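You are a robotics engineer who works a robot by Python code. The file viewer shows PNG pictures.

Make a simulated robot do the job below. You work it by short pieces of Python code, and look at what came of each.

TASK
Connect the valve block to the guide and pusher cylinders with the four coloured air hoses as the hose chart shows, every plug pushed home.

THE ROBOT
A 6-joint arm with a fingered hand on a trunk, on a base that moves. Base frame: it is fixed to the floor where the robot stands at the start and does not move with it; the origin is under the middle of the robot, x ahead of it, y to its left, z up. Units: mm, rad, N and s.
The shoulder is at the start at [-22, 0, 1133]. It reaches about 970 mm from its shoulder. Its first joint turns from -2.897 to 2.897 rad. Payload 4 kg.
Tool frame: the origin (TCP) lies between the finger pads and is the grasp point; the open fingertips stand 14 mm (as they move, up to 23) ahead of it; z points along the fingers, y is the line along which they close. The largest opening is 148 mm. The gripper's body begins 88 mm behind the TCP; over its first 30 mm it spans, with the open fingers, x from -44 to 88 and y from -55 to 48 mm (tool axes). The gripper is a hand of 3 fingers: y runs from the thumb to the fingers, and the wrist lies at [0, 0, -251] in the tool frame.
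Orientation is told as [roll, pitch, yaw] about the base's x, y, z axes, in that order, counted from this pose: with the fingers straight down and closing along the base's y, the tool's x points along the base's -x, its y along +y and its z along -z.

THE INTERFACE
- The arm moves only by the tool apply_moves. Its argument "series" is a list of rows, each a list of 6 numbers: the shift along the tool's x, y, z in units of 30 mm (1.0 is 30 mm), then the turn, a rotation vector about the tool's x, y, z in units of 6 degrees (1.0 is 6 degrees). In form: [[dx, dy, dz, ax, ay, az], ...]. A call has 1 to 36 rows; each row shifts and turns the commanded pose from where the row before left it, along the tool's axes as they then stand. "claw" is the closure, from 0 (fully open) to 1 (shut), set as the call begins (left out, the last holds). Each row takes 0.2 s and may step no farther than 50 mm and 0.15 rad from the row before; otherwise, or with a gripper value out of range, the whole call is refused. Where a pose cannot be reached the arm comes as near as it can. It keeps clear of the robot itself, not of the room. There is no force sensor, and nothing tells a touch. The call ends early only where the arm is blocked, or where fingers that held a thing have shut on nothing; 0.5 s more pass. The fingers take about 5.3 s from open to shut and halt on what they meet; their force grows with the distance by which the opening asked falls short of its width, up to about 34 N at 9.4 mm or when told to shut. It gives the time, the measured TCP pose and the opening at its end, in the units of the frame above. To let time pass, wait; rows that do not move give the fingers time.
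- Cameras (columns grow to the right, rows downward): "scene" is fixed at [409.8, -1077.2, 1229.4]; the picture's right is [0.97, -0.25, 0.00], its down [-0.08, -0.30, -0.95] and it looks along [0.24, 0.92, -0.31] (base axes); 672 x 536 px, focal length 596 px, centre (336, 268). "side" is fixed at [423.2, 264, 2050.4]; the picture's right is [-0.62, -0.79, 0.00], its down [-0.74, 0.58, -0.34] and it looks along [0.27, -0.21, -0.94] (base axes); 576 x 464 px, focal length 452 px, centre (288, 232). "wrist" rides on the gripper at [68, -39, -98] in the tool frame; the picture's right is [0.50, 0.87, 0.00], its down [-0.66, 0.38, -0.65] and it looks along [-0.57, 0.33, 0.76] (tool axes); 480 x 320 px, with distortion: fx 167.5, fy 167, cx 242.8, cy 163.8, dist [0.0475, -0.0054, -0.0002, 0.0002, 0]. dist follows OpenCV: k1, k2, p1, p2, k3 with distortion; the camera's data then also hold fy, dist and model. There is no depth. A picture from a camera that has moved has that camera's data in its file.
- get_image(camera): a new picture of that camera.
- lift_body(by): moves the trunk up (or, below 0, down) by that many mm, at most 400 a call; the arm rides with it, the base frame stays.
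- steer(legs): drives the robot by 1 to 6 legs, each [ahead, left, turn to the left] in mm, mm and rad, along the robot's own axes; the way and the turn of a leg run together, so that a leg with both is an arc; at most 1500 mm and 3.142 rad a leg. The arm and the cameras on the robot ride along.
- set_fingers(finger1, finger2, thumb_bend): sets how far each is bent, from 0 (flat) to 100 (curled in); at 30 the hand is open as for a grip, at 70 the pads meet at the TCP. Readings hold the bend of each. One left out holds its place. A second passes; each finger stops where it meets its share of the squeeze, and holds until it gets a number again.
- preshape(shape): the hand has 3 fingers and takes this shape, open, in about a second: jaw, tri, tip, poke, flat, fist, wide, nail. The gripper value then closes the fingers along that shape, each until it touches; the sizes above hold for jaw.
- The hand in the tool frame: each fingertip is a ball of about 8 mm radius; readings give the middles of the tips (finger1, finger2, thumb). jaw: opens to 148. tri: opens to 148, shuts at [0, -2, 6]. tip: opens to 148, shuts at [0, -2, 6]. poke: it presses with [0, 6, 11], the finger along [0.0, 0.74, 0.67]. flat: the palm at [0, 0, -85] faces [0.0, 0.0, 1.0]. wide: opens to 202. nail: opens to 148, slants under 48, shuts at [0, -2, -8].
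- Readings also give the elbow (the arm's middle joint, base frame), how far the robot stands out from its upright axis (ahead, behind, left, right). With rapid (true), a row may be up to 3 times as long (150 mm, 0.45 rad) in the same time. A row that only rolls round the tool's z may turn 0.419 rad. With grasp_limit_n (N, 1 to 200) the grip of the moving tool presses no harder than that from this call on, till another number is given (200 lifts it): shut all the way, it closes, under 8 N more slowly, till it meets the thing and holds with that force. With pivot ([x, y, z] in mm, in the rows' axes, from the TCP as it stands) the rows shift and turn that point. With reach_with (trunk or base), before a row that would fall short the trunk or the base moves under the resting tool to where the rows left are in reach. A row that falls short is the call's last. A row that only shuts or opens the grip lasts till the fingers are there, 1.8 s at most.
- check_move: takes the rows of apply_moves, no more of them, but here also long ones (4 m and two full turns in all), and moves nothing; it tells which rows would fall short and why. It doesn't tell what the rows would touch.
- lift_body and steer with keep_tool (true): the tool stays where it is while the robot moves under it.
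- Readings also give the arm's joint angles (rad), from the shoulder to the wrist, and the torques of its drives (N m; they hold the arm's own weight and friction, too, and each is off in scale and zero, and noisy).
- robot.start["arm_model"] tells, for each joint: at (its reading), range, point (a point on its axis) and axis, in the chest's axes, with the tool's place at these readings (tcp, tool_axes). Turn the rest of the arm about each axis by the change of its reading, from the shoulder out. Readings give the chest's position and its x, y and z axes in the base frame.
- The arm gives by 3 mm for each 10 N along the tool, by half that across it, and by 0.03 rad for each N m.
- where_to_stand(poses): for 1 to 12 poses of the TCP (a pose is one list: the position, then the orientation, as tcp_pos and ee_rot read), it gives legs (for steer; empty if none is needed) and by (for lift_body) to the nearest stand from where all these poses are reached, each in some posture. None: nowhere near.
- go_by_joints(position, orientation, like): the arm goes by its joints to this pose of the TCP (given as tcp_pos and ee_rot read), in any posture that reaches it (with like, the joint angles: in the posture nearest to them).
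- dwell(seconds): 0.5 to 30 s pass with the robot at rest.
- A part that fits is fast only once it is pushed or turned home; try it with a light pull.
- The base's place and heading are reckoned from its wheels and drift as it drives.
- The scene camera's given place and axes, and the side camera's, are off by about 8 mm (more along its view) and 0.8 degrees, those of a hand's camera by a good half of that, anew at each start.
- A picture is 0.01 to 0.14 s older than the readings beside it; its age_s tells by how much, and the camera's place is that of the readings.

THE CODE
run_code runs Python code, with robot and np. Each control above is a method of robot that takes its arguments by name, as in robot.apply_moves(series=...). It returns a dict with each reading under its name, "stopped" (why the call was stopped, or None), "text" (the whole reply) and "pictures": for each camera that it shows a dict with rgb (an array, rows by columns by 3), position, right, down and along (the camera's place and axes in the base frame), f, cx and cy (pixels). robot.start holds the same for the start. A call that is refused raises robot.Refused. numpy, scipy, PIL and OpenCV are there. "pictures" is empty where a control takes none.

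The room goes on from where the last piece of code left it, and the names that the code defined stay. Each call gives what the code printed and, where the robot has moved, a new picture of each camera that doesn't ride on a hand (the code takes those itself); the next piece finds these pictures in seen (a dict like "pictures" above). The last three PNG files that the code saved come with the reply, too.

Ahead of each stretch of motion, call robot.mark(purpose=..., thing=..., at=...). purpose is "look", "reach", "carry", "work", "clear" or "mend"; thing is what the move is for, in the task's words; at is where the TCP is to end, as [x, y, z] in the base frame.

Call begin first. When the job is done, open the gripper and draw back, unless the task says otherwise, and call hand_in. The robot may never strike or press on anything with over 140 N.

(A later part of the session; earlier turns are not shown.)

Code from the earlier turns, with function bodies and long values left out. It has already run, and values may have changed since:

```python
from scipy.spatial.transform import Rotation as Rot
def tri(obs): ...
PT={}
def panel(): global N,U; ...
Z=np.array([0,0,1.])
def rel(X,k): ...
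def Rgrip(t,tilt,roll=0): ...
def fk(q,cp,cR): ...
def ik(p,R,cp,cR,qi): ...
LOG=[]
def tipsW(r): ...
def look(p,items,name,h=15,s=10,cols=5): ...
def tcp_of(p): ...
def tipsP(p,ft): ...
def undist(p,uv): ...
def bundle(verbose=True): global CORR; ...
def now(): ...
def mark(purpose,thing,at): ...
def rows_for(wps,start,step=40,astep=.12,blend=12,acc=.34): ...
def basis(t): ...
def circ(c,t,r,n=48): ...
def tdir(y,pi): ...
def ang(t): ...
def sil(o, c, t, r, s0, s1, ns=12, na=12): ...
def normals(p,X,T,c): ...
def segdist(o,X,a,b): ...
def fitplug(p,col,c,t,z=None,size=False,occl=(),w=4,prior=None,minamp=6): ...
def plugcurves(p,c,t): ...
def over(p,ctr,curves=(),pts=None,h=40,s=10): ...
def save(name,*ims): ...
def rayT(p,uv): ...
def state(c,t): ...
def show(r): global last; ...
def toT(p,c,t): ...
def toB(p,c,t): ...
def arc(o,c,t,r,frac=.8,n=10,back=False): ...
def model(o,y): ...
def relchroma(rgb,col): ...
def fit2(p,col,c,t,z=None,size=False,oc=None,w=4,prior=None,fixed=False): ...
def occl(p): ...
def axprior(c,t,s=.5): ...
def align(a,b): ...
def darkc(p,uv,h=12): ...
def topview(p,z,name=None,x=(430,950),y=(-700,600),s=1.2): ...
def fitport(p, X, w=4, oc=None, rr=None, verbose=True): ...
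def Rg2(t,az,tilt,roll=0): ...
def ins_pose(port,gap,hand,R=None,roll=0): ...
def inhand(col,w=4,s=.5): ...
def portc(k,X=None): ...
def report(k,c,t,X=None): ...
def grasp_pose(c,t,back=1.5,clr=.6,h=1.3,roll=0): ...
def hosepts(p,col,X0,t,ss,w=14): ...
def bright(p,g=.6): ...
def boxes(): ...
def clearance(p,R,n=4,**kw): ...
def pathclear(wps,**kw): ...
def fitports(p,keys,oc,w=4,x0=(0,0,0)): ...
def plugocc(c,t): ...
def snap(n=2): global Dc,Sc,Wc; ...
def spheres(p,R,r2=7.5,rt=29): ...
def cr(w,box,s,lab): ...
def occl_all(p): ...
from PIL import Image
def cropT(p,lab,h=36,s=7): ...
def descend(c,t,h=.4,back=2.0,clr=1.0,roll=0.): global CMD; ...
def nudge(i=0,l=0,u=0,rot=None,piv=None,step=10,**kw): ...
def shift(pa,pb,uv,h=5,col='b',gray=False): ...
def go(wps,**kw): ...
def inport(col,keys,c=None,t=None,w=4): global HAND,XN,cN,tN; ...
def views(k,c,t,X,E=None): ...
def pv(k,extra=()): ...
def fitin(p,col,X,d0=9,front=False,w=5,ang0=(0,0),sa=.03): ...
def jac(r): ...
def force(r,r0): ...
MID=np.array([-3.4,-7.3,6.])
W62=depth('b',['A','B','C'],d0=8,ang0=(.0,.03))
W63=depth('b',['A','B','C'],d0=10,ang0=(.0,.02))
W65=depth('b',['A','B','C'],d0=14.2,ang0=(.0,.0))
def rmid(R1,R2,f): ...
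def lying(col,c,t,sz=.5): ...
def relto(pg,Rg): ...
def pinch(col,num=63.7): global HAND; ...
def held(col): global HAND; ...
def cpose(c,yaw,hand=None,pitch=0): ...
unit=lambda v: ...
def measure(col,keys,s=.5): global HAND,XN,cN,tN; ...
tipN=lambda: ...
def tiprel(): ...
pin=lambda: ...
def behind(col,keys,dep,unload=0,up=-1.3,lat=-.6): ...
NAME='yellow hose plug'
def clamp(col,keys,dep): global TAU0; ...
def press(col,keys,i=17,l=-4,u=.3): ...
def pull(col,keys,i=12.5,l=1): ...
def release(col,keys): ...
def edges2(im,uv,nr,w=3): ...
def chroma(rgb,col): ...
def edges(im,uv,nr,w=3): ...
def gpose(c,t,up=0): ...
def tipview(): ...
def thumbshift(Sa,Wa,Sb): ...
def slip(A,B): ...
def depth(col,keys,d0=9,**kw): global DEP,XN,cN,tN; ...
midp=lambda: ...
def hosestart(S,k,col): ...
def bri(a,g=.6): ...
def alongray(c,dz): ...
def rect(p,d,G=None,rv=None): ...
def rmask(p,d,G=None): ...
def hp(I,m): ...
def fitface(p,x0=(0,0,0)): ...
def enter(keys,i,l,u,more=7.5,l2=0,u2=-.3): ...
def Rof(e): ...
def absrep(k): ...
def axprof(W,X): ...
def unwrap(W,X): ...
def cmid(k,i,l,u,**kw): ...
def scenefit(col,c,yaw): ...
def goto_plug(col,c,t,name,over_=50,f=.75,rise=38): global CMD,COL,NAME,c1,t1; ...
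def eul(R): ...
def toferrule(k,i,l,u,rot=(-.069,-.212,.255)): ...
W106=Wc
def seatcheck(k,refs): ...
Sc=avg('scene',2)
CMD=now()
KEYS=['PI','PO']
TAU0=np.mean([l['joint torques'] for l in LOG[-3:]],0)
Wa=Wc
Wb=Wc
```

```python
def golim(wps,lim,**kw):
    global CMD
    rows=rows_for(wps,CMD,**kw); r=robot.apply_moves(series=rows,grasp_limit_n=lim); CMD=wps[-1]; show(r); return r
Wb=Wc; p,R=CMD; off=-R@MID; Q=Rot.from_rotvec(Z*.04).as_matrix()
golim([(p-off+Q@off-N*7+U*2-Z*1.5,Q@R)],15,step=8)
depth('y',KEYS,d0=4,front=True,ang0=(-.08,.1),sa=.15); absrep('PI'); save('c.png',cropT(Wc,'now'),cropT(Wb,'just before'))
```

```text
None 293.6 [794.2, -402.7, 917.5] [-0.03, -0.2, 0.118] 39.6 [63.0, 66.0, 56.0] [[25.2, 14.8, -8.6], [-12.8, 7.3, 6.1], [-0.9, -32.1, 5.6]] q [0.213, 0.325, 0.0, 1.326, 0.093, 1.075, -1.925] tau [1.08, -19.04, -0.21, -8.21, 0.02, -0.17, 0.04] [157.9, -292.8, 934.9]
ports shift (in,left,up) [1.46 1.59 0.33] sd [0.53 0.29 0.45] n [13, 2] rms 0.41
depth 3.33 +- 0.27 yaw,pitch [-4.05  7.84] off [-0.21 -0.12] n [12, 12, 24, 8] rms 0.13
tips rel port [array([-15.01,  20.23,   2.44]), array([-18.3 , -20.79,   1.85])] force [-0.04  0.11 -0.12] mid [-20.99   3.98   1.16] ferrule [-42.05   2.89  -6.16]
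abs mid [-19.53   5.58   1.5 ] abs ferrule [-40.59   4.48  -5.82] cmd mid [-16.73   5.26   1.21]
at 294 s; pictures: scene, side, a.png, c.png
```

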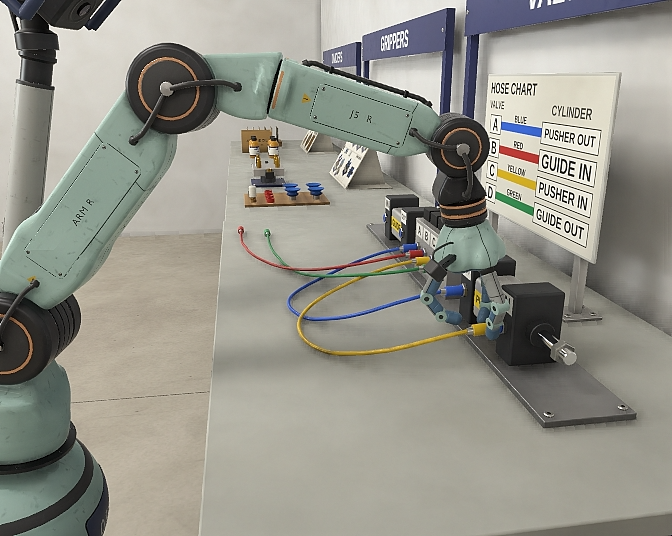

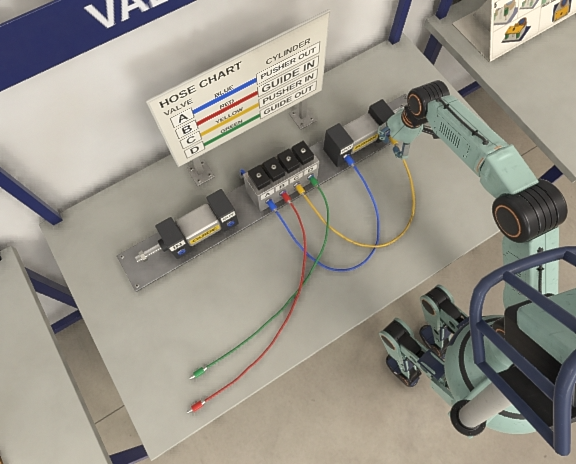

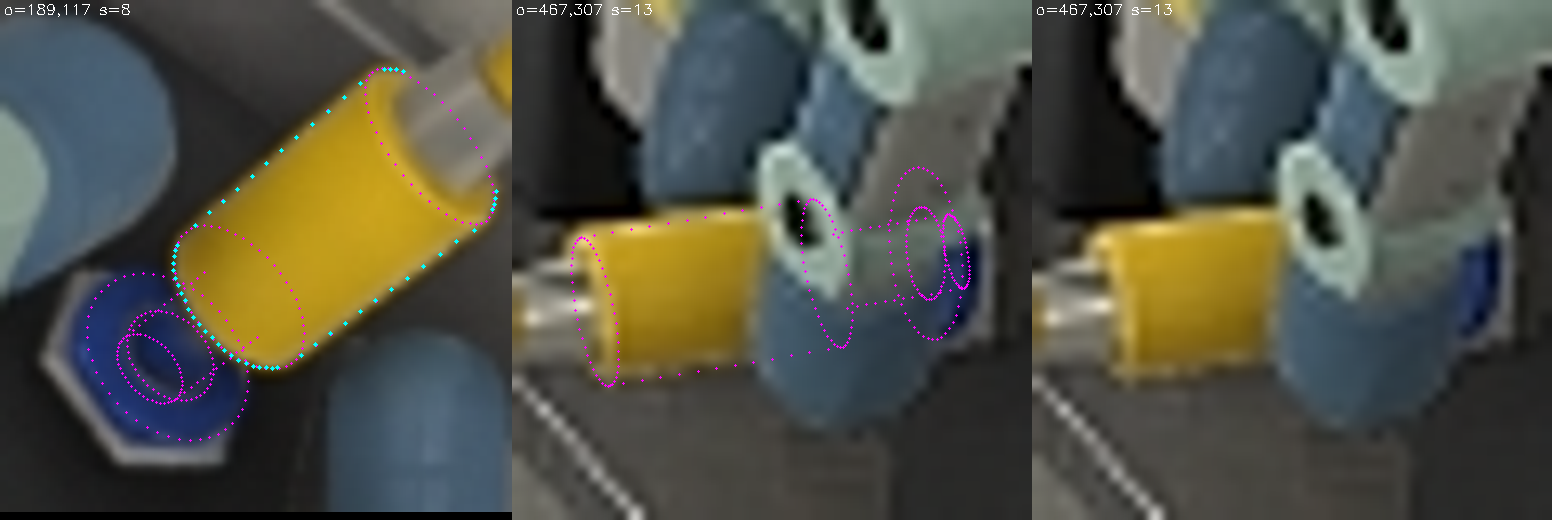

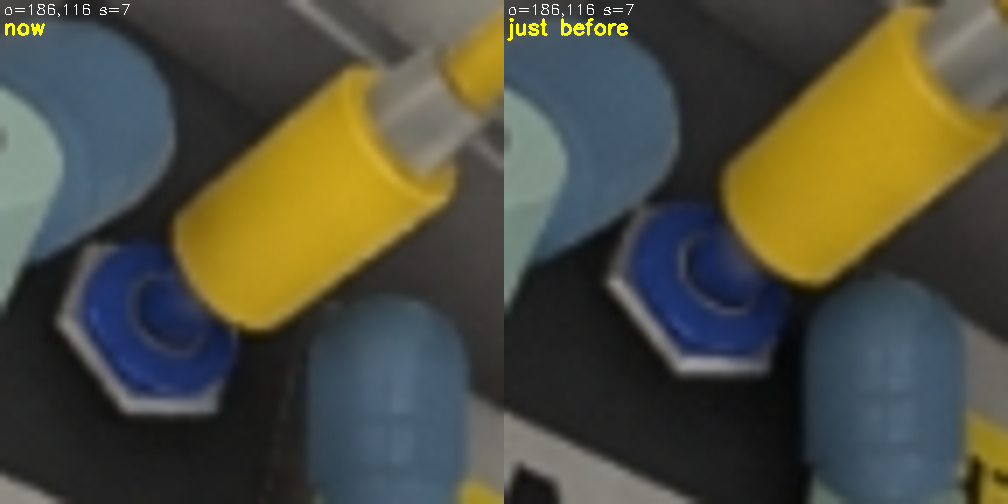

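```python
toferrule('PI',-37.7,2.1,-3.0,rot=(-.069,-.205,.25))
depth('y',KEYS,d0=4,front=True,ang0=(-.08,.1),sa=.15); absrep('PI'); save('c.png',cropT(Wc,'now'),cropT(W106,'W106')); save('b.png',over(Sc,PT['PI']+Z*10-N*45,h=50,s=10))
```

```text
None 294.5 [772.9, -404.6, 913.5] [-0.067, -0.2, 0.243] 39.6 [63.0, 67.0, 56.0] [[25.2, 14.8, -8.6], [-12.0, 7.4, 5.8], [-0.9, -32.1, 5.6]] q [0.22, 0.262, 0.0, 1.442, 0.087, 1.007, -2.056] tau [1.38, -18.74, -0.27, -7.8, 0.09, -0.29, -0.04] [157.7, -292.7, 934.9]
3 rows; err [-0.56 -0.78  0.31] [ 0.04 -0.22 -0.33]
ports shift (in,left,up) [ 1.76  0.61 -0.59] sd [0.69 0.41 0.55] n [4, 2] rms 0.28
depth 3.70 +- 0.44 yaw,pitch [-2.98  8.43] off [-0.18  0.08] n [12, 12, 24, 6] rms 0.14
tips rel port [array([-36.71,  17.33,  -1.23]), array([-34.47, -23.63,  -0.43])] force [ 0.57  0.18 -1.3 ] mid [-39.96   0.63  -2.08] ferrule [-41.66   2.09  -6.38]
abs mid [-38.2    1.24  -2.67] abs ferrule [-39.9    2.7   -6.97] cmd mid [-37.7   2.1  -3. ]
at 295 s; pictures: scene, side, a.png, c.png, b.png
```

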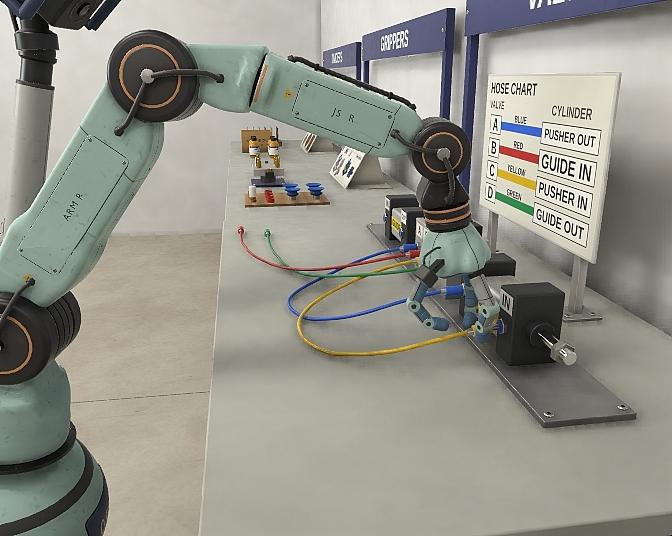

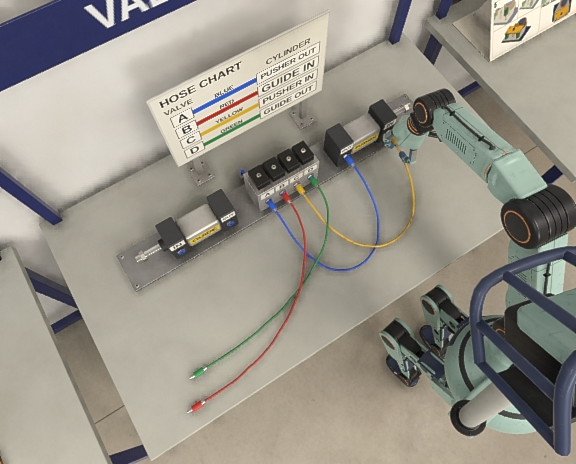

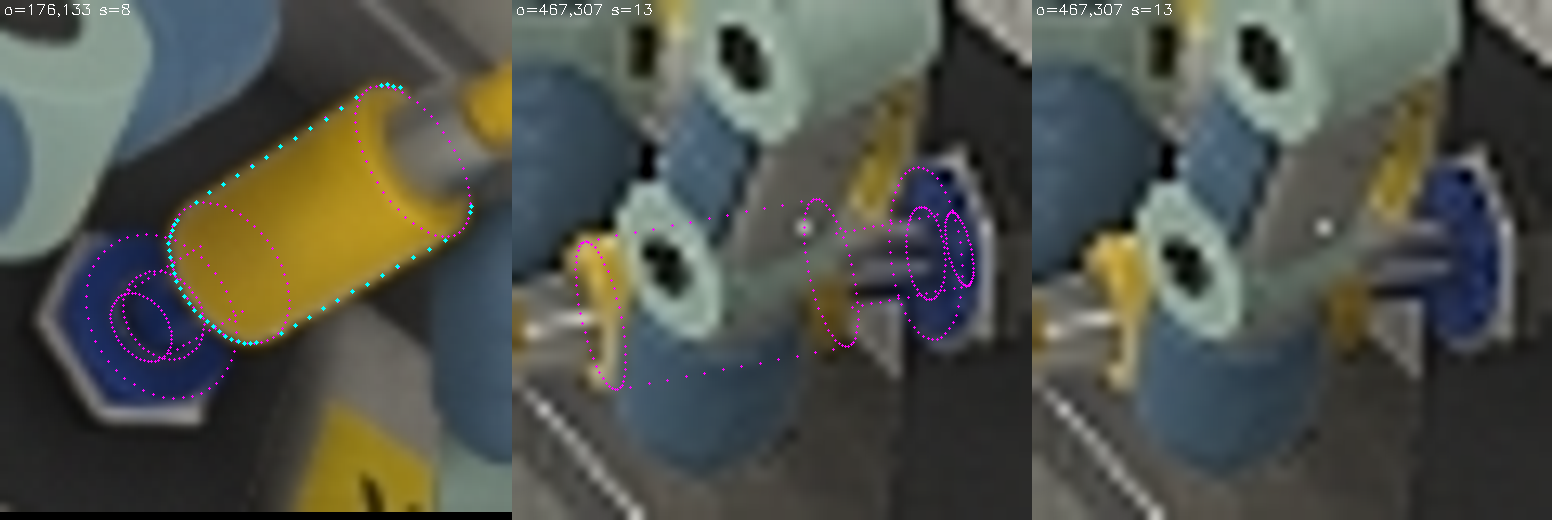

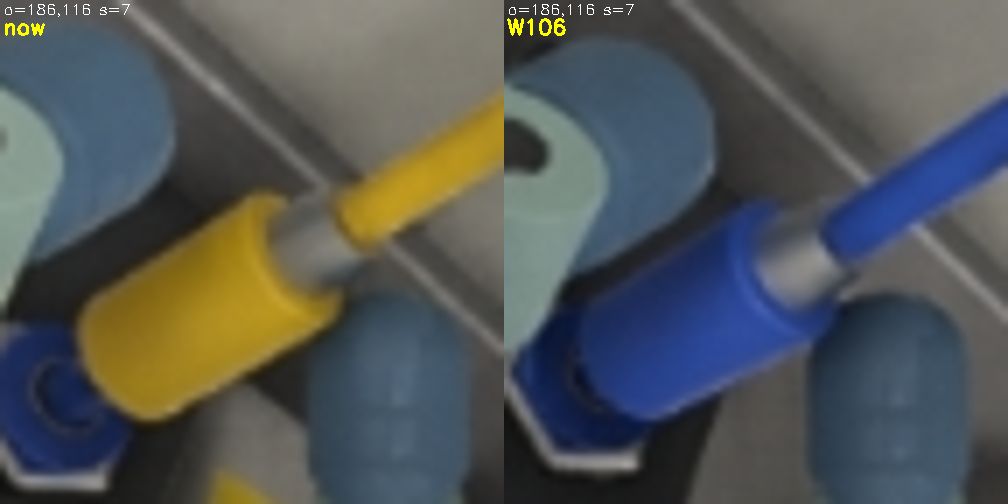

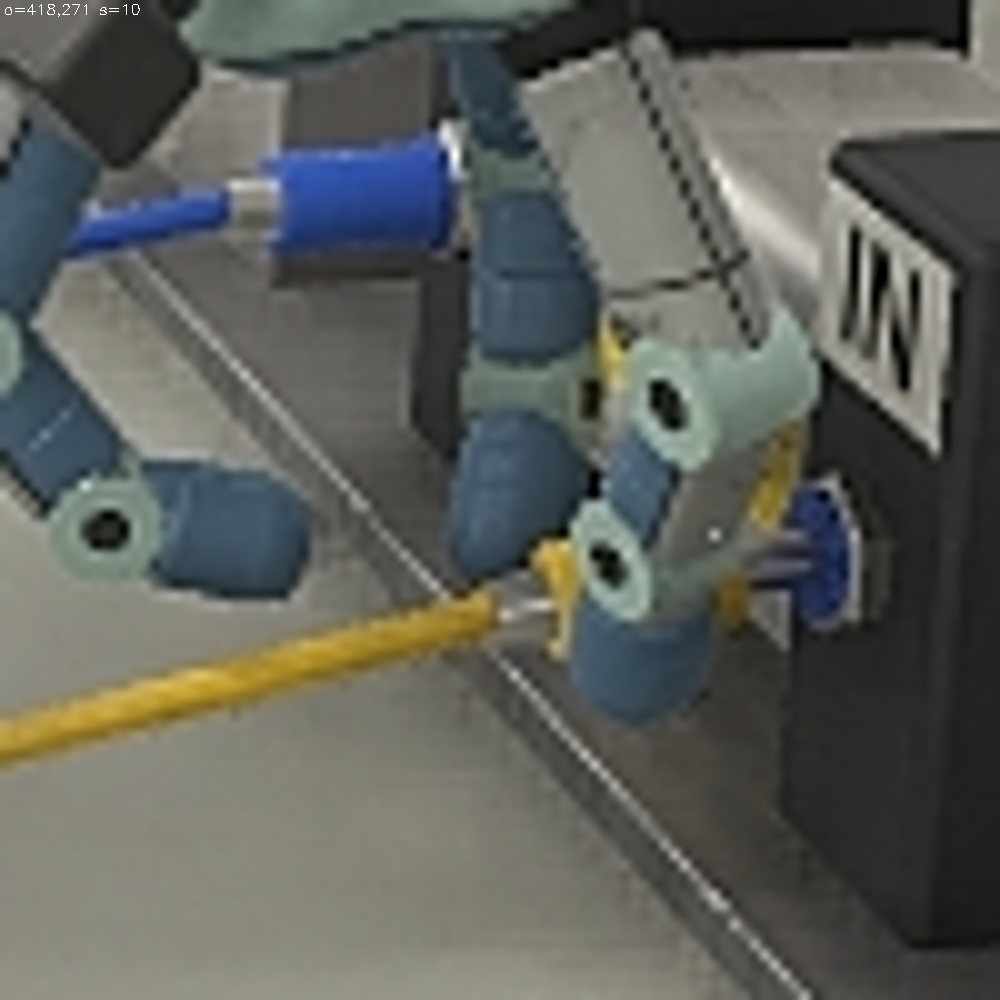

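```python
nudge(-.9,.2,-1.8,step=12)
depth('y',KEYS,d0=4,front=True,ang0=(-.08,.1),sa=.15); absrep('PI'); save('c.png',cropT(Wc,'now'),cropT(W106,'W106'))
```

```text
None 295.2 [773.5, -403.9, 912.0] [-0.067, -0.2, 0.243] 39.6 [63.0, 67.0, 56.0] [[25.2, 14.8, -8.6], [-12.0, 7.4, 5.8], [-0.9, -32.1, 5.6]] q [0.22, 0.26, 0.0, 1.454, 0.087, 0.998, -2.054] tau [1.03, -18.94, -0.36, -7.54, -0.02, -0.25, 0.0] [157.9, -292.8, 934.9]
1 rows; err [-1.46 -0.25 -1.44] [ 0.12 -0.28 -0.25]
ports shift (in,left,up) [ 2.03  0.85 -0.51] sd [0.76 0.4  0.45] n [7, 2] rms 0.16
depth 2.92 +- 0.44 yaw,pitch [-3.72 10.06] off [-0.34 -0.08] n [12, 12, 24, 4] rms 0.1
tips rel port [array([-38.85,  17.74,  -4.84]), array([-36.55, -23.22,  -4.11])] force [ 0.28 -0.04 -1.5 ] mid [-42.07   1.04  -5.72] ferrule [-42.21   2.51  -7.84]
abs mid [-40.04   1.89  -6.23] abs ferrule [-40.18   3.36  -8.35] cmd mid [-38.6   2.3  -4.8]
at 295 s; pictures: scene, side, a.png, c.png
```

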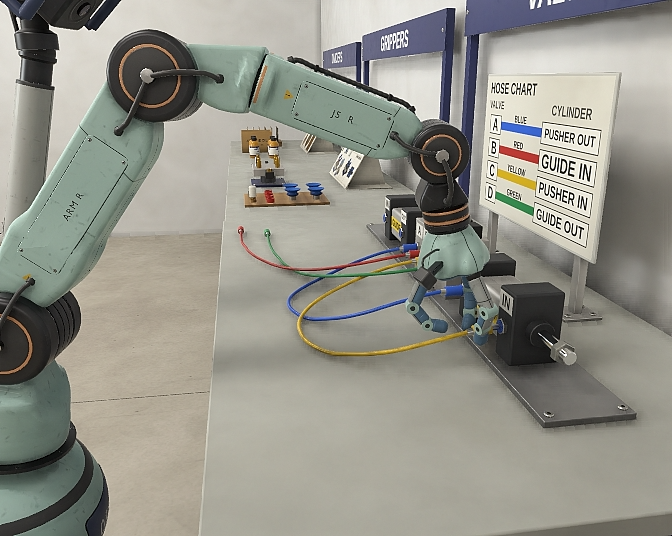

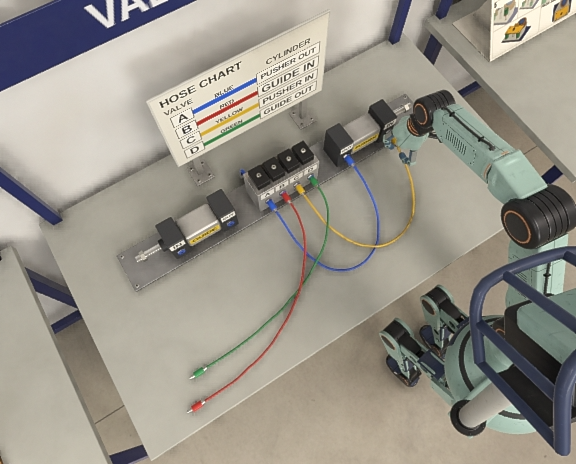

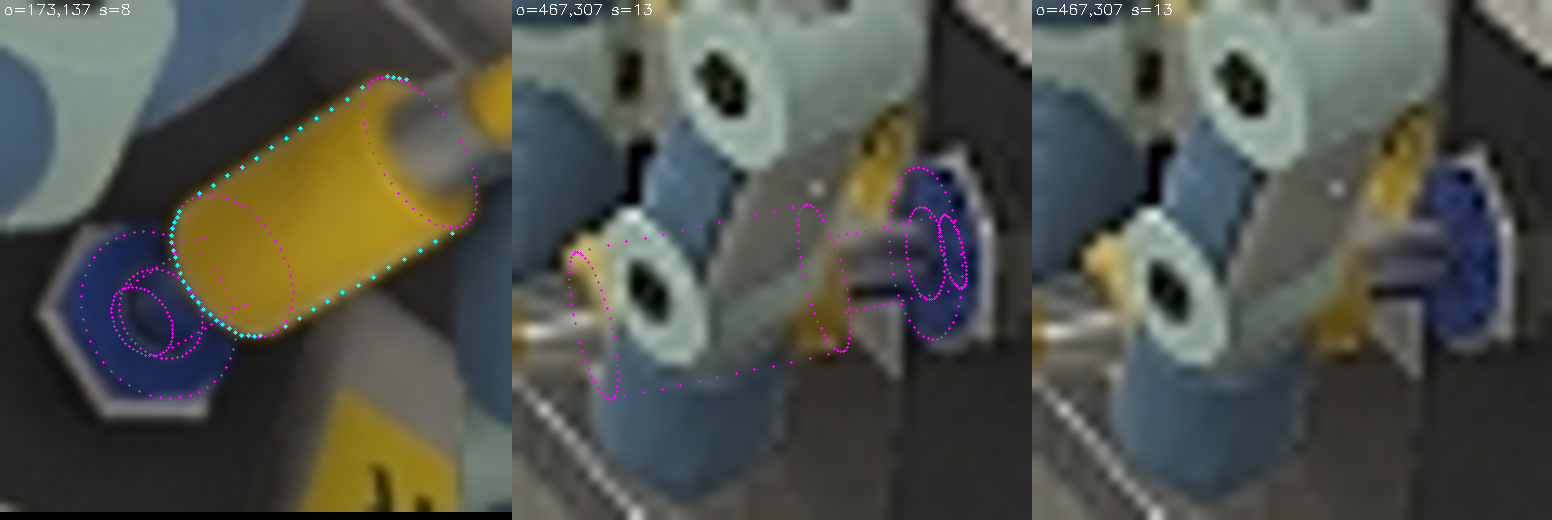

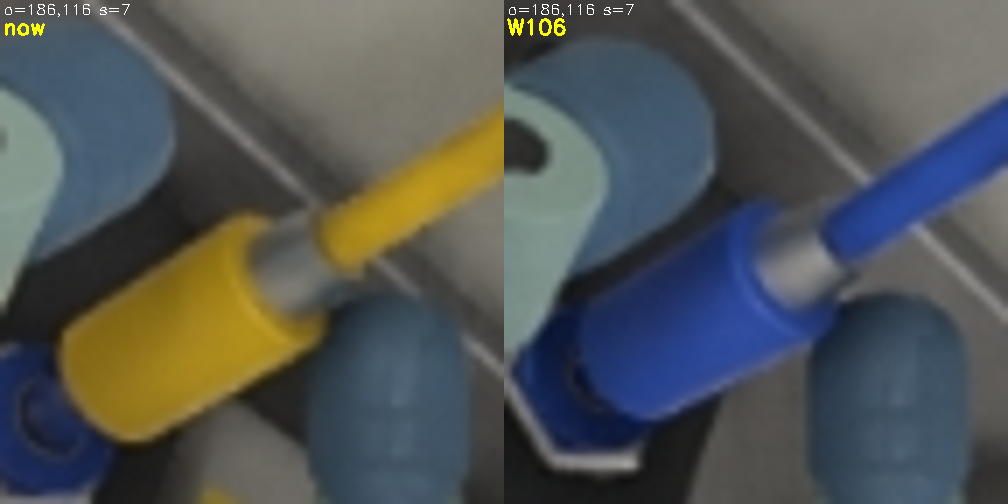

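```python
TAU0=np.mean([l['joint torques'] for l in LOG[-2:]],0)
r=robot.set_fingers(finger2=72,thumb_bend=67); show(r); print(force(r,TAU0),np.linalg.norm(np.subtract(*r['fingertips'][1:])))
depth('y',KEYS,d0=4,front=True,ang0=(-.04,.1),sa=.15); absrep('PI'); save('c.png',cropT(Wc,'now'),cropT(W62,'W62')); save('b.png',over(Sc,PT['PI']+Z*0-N*35,h=50,s=10))
```

```text
None 296.6 [771.6, -405.0, 911.0] [-0.069, -0.199, 0.246] 26.8 [63.0, 71.0, 67.0] [[25.2, 14.8, -8.6], [-3.4, 5.1, 4.4], [-0.2, -15.2, 7.1]] q [0.223, 0.26, 0.0, 1.454, 0.089, 1.0, -2.063] tau [0.64, -18.65, -0.16, -8.06, 0.35, -0.31, -0.05] [157.8, -292.9, 934.9]
[0.48 1.32 0.32] 20.72727671451317
ports shift (in,left,up) [ 0.47  0.15 -0.49] sd [1.11 0.52 0.75] n [2, 1] rms 0.26
depth 2.88 +- 2.03 yaw,pitch [-4.1   4.93] off [0.24 0.15] n [0, 12, 7, 0] rms 0.08
tips rel port [array([-44.73,  12.94,  -4.63]), array([-40.56,  -7.28,  -6.5 ])] force [0.48 1.32 0.32] mid [-40.39   1.24  -5.34] ferrule [-42.74   3.4   -3.67]
abs mid [-39.91   1.39  -5.83] abs ferrule [-42.27   3.55  -4.16] cmd mid [-38.6   2.3  -4.8]
at 297 s; pictures: scene, side, a.png, c.png, b.png
```

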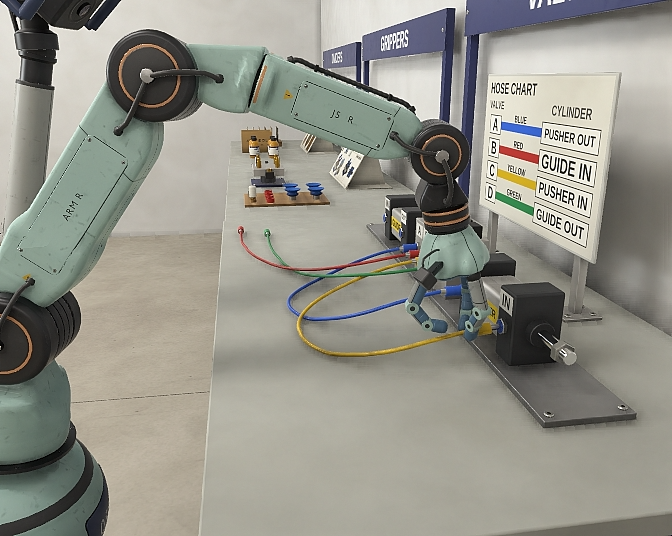

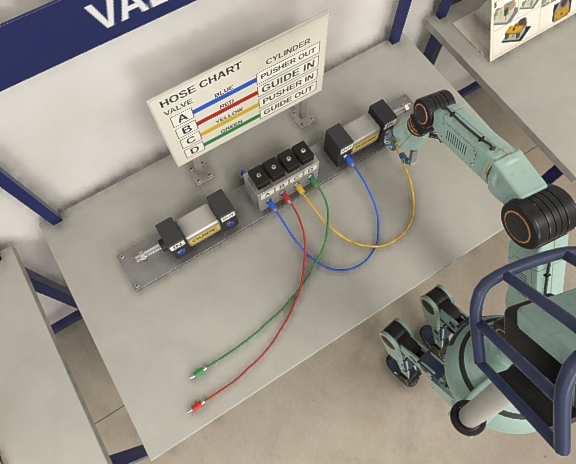

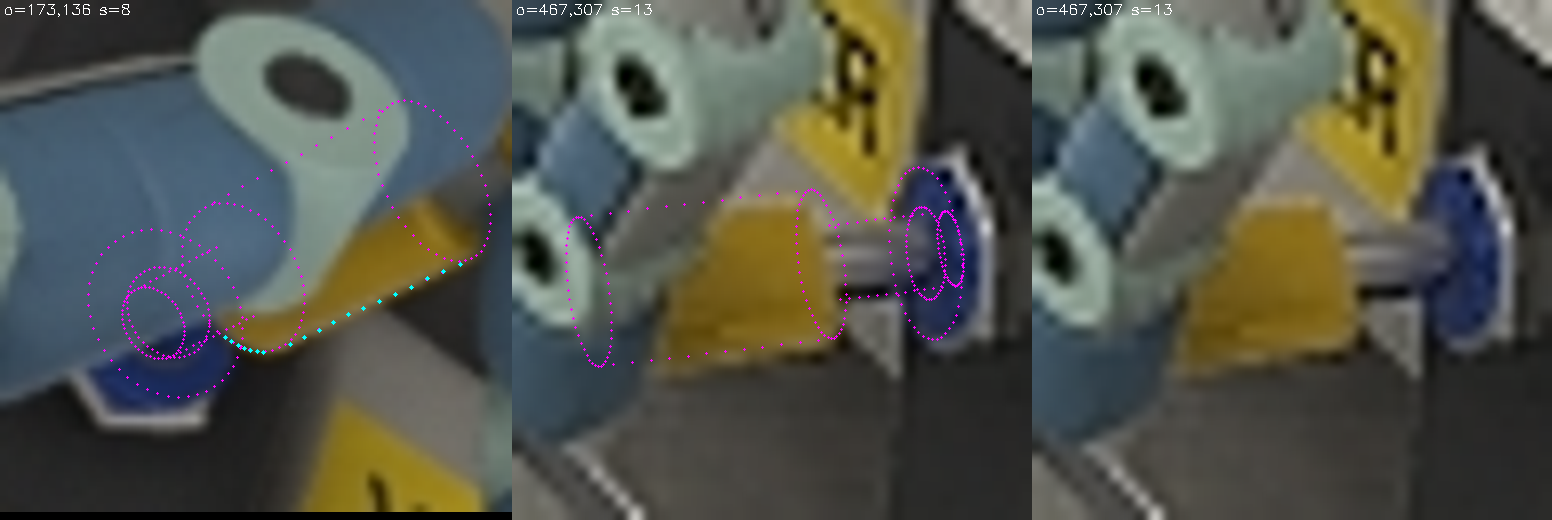

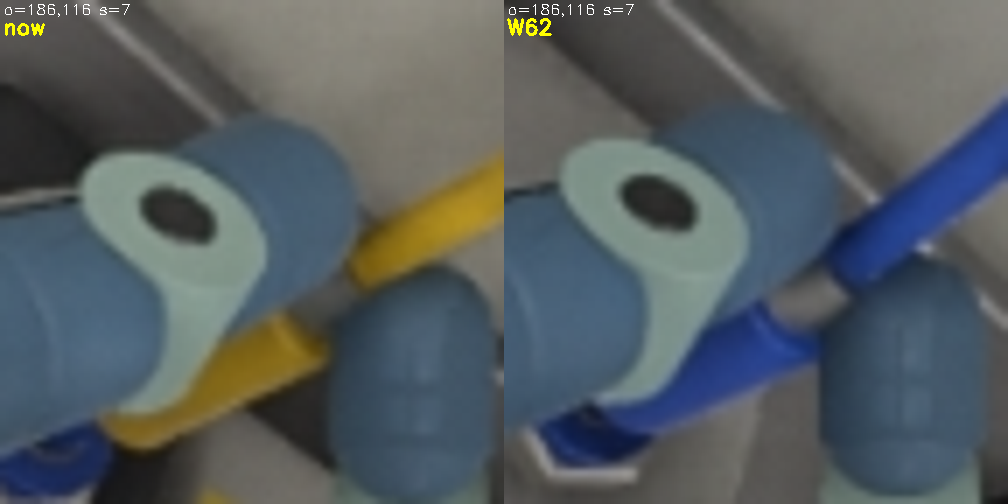

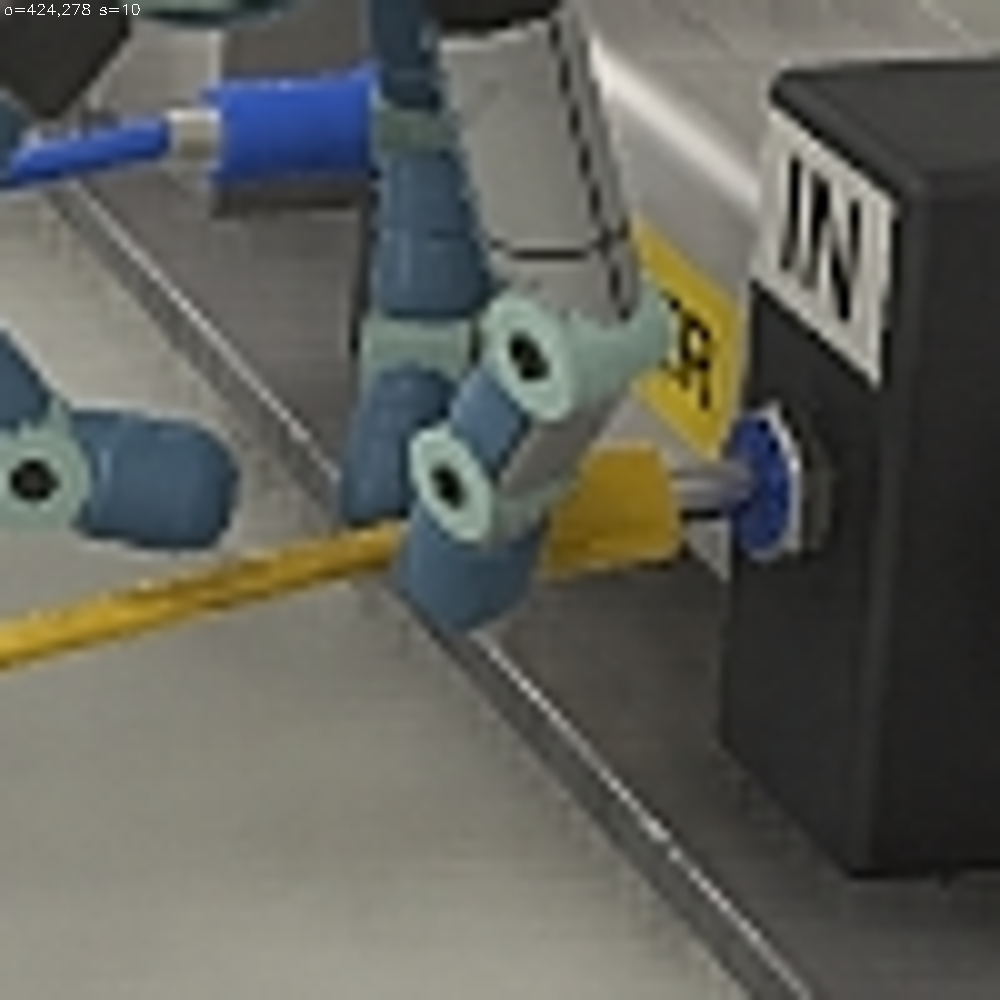

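```python
mark('work','push the '+NAME+' home',now()[0]+N*13+Z*4-U*5)
nudge(4.5,-3.2,3.9,step=3)
depth('y',KEYS,d0=6,front=True,sa=.1); absrep('PI'); save('c.png',cropT(Wc,'now'),cropT(W62,'W62'))
```

```text
None 298.1 [775.3, -407.2, 915.1] [-0.065, -0.197, 0.248] 22.2 [63.0, 70.0, 68.0] [[25.2, 14.8, -8.6], [-6.7, 9.2, 5.3], [-0.6, -9.3, 3.5]] q [0.227, 0.271, 0.0, 1.428, 0.091, 1.021, -2.066] tau [0.74, -19.35, -0.27, -11.06, 0.31, -1.94, -0.04] [157.2, -292.7, 934.8]
5 rows; err [-4.5   0.2  -0.93] [ 0.13 -0.05 -0.01]
ports shift (in,left,up) [-0.01  0.54 -0.21] sd [1.   0.47 0.7 ] n [1, 1] rms 0.01
depth 3.68 +- 2.42 yaw,pitch [-1.97 -1.4 ] off [0.02 0.02] n [0, 4, 0, 4] rms 0.07
tips rel port [array([-41.01,  15.  ,  -1.43]), array([-41.04,  -4.47,   0.41])] force [6.84 0.18 2.18] mid [-38.58  -1.66  -1.63] ferrule [-42.18   1.54   1.09]
abs mid [-38.6   -1.12  -1.84] abs ferrule [-42.2    2.08   0.88] cmd mid [-34.1  -0.9  -0.9]
at 298 s; pictures: scene, side, a.png, c.png
```

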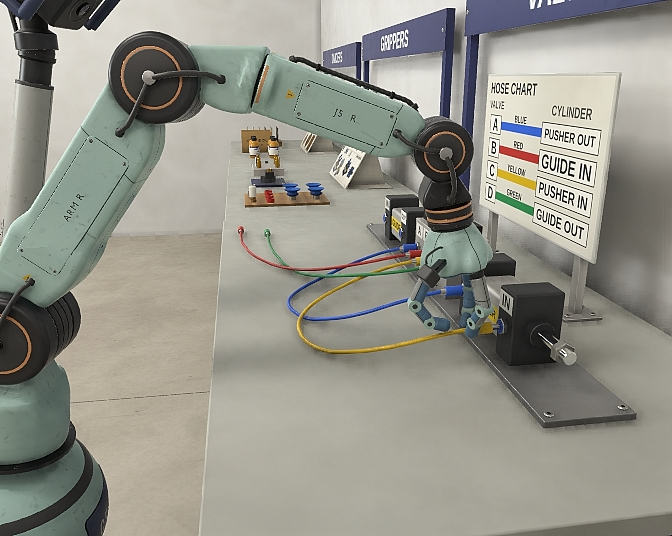

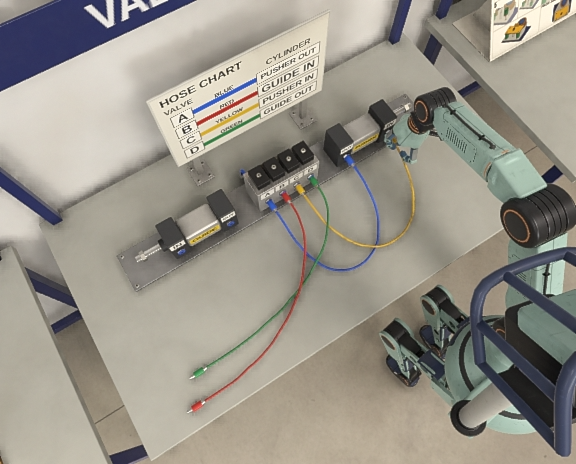

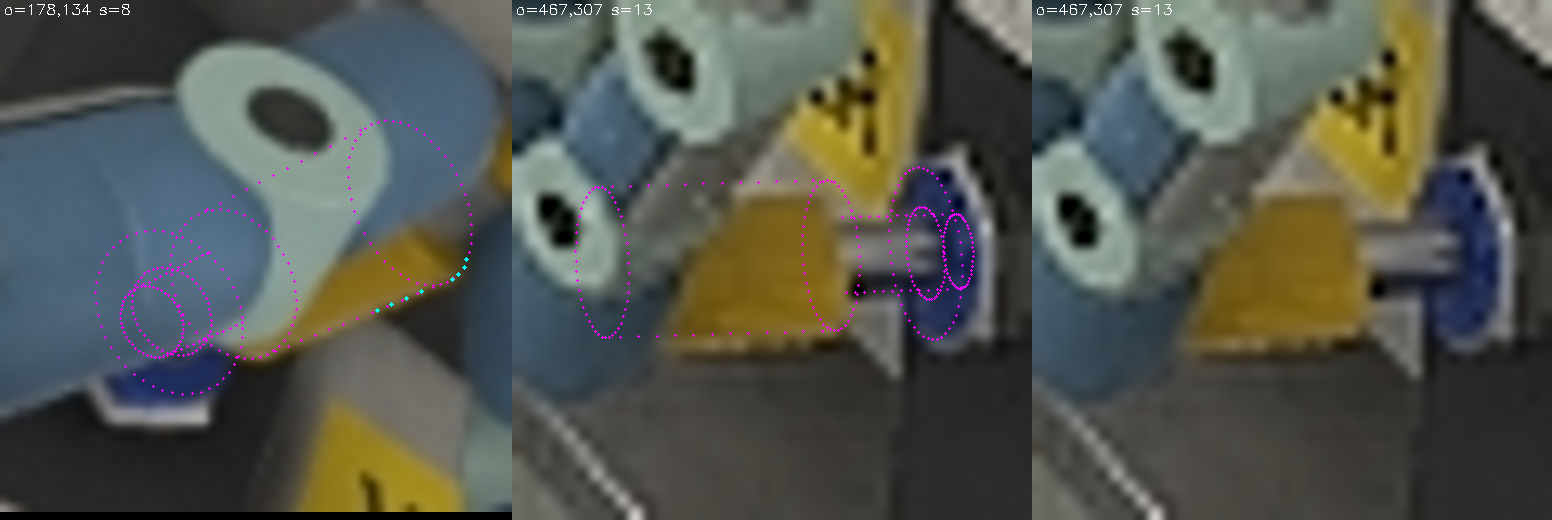

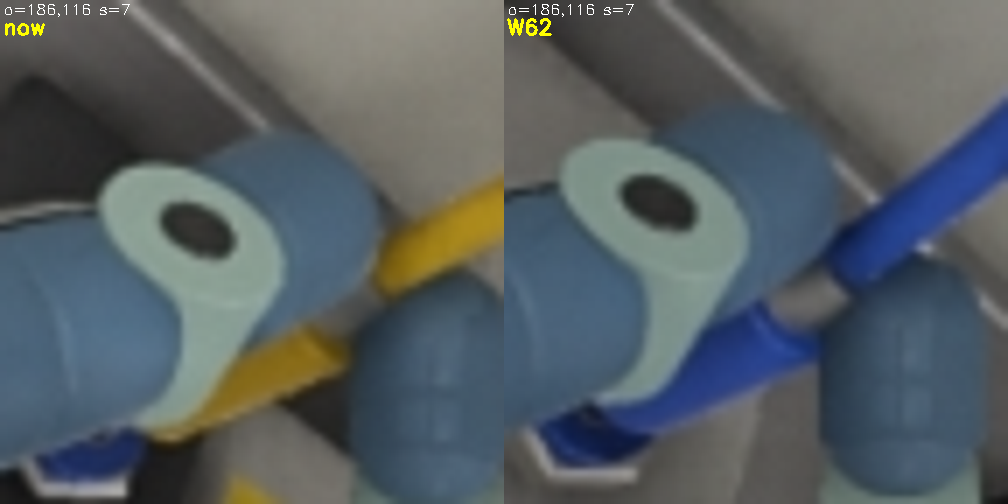

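```python
nudge(1,-4.0,.6,step=3)
depth('y',KEYS,d0=6,front=True,sa=.1); absrep('PI'); save('c.png',cropT(Wc,'now'),cropT(W63,'W63'),cropT(W65,'W65'))
```

```text
None 299.3 [776.2, -411.3, 915.1] [-0.068, -0.197, 0.25] 22.0 [63.0, 70.0, 68.0] [[25.2, 14.8, -8.6], [-5.7, 10.2, 5.0], [-0.6, -9.3, 3.5]] q [0.234, 0.276, 0.0, 1.417, 0.094, 1.025, -2.077] tau [0.9, -18.9, -0.22, -9.92, 0.2, -1.41, 0.02] [157.5, -292.7, 934.8]
4 rows; err [-3.13  0.28 -0.91] [ 0.13 -0.07  0.15]
ports shift (in,left,up) [-0.    0.06 -0.43] sd [1.   0.49 0.71] n [1, 1] rms 0.01
depth 6.00 +- 10.00 yaw,pitch [-0.06 -0.05] off [0. 0.] n [0, 7, 0, 0] rms 0.05
tips rel port [array([-40.01,  12.32,  -0.55]), array([-38.67,  -7.77,   1.26])] force [ 4.75 -0.01  1.17] mid [-36.22  -4.95  -0.78] ferrule [-39.9    0.05   0.04]
abs mid [-36.22  -4.89  -1.21] abs ferrule [-39.9    0.11  -0.39] cmd mid [-33.1  -4.9  -0.3]
at 299 s; pictures: scene, side, a.png, c.png
```

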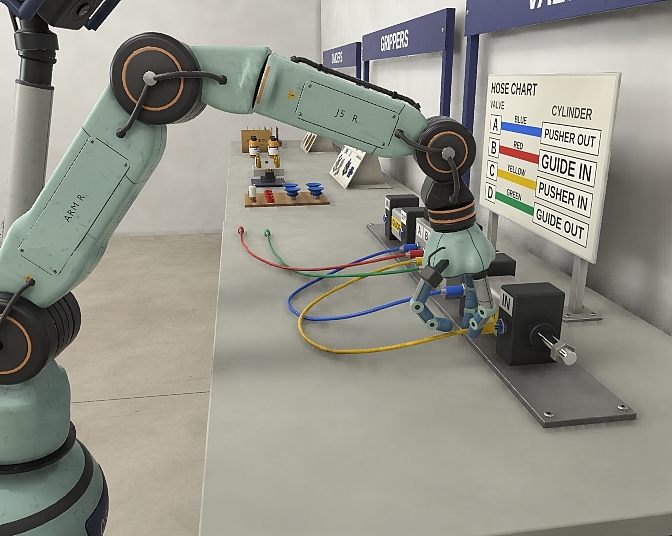

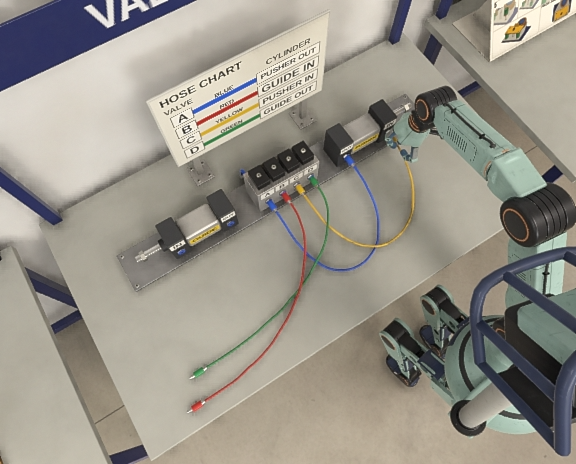

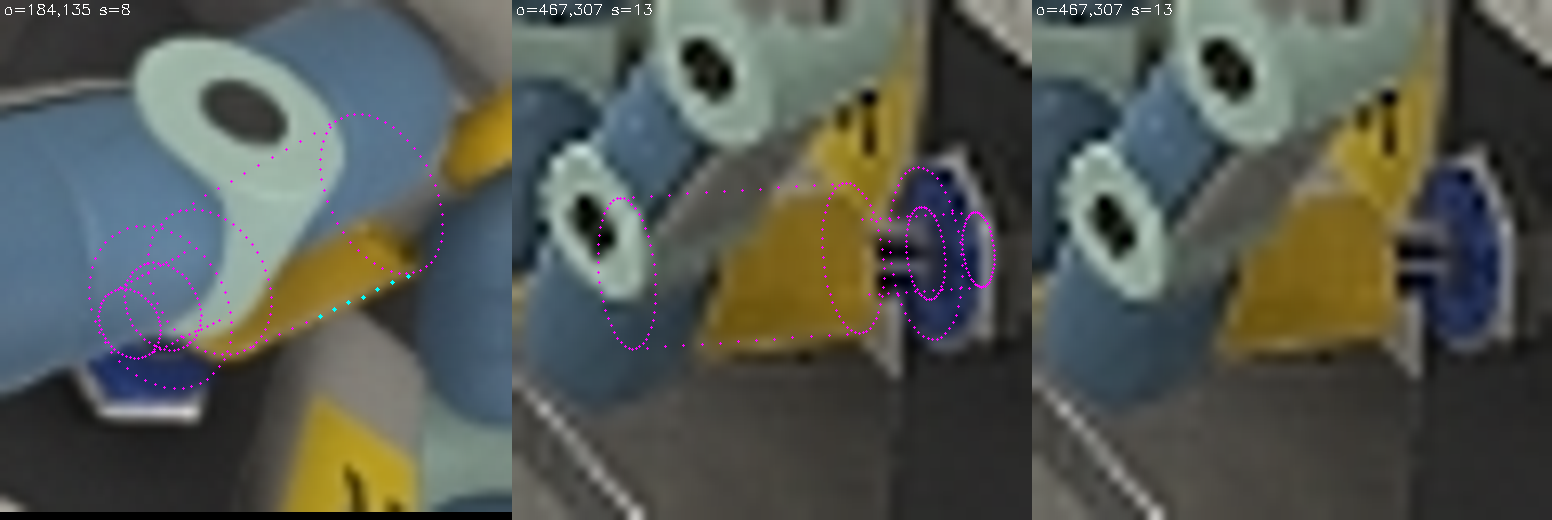

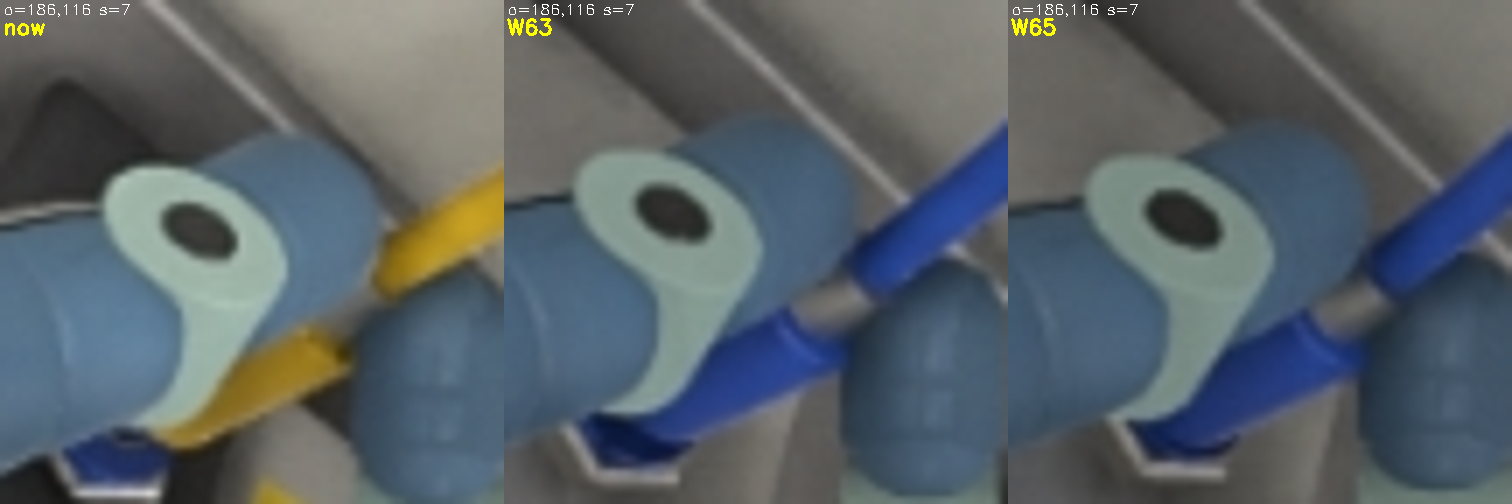

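```python
p,R=CMD; go([(p+N*6+U*.4,R),(p+N*15+U*1.6,R)],step=6,blend=2)
depth('y',KEYS,d0=14,front=True,w=3); absrep('PI'); save('c.png',cropT(Wc,'now'),cropT(W65,'W65'))
```

```text
None 300.8 [790.8, -407.4, 914.6] [-0.066, -0.197, 0.248] 31.6 [63.0, 74.0, 66.0] [[25.2, 14.8, -8.6], [4.4, 5.1, 0.6], [0.4, -21.1, 8.8]] q [0.223, 0.314, 0.0, 1.354, 0.089, 1.051, -2.063] tau [2.83, -18.87, -0.34, -8.93, -0.56, -1.69, -0.05] [157.4, -292.3, 934.8]
5 rows; err [-4.43  3.4  -1.24] [ 0.18 -0.01  0.08]
ports shift (in,left,up) [-0.02 -0.21 -0.66] sd [0.92 2.47 0.98] n [0, 2] rms 0.01
depth 10.59 +- 0.54 yaw,pitch [1.88 0.98] off [0.12 0.2 ] n [1, 9, 10, 4] rms 0.12
tips rel port [array([-35.15,   9.01,   2.04]), array([-21.26, -14.38,  -3.45])] force [ 5.27 -3.46 -0.77] mid [-22.81  -0.1   -0.9 ] ferrule [-35.28  -1.21  -0.49]
abs mid [-22.83  -0.31  -1.56] abs ferrule [-35.3   -1.43  -1.15] cmd mid [-18.1  -3.3  -0.3]
at 301 s; pictures: scene, side, a.png, c.png
```

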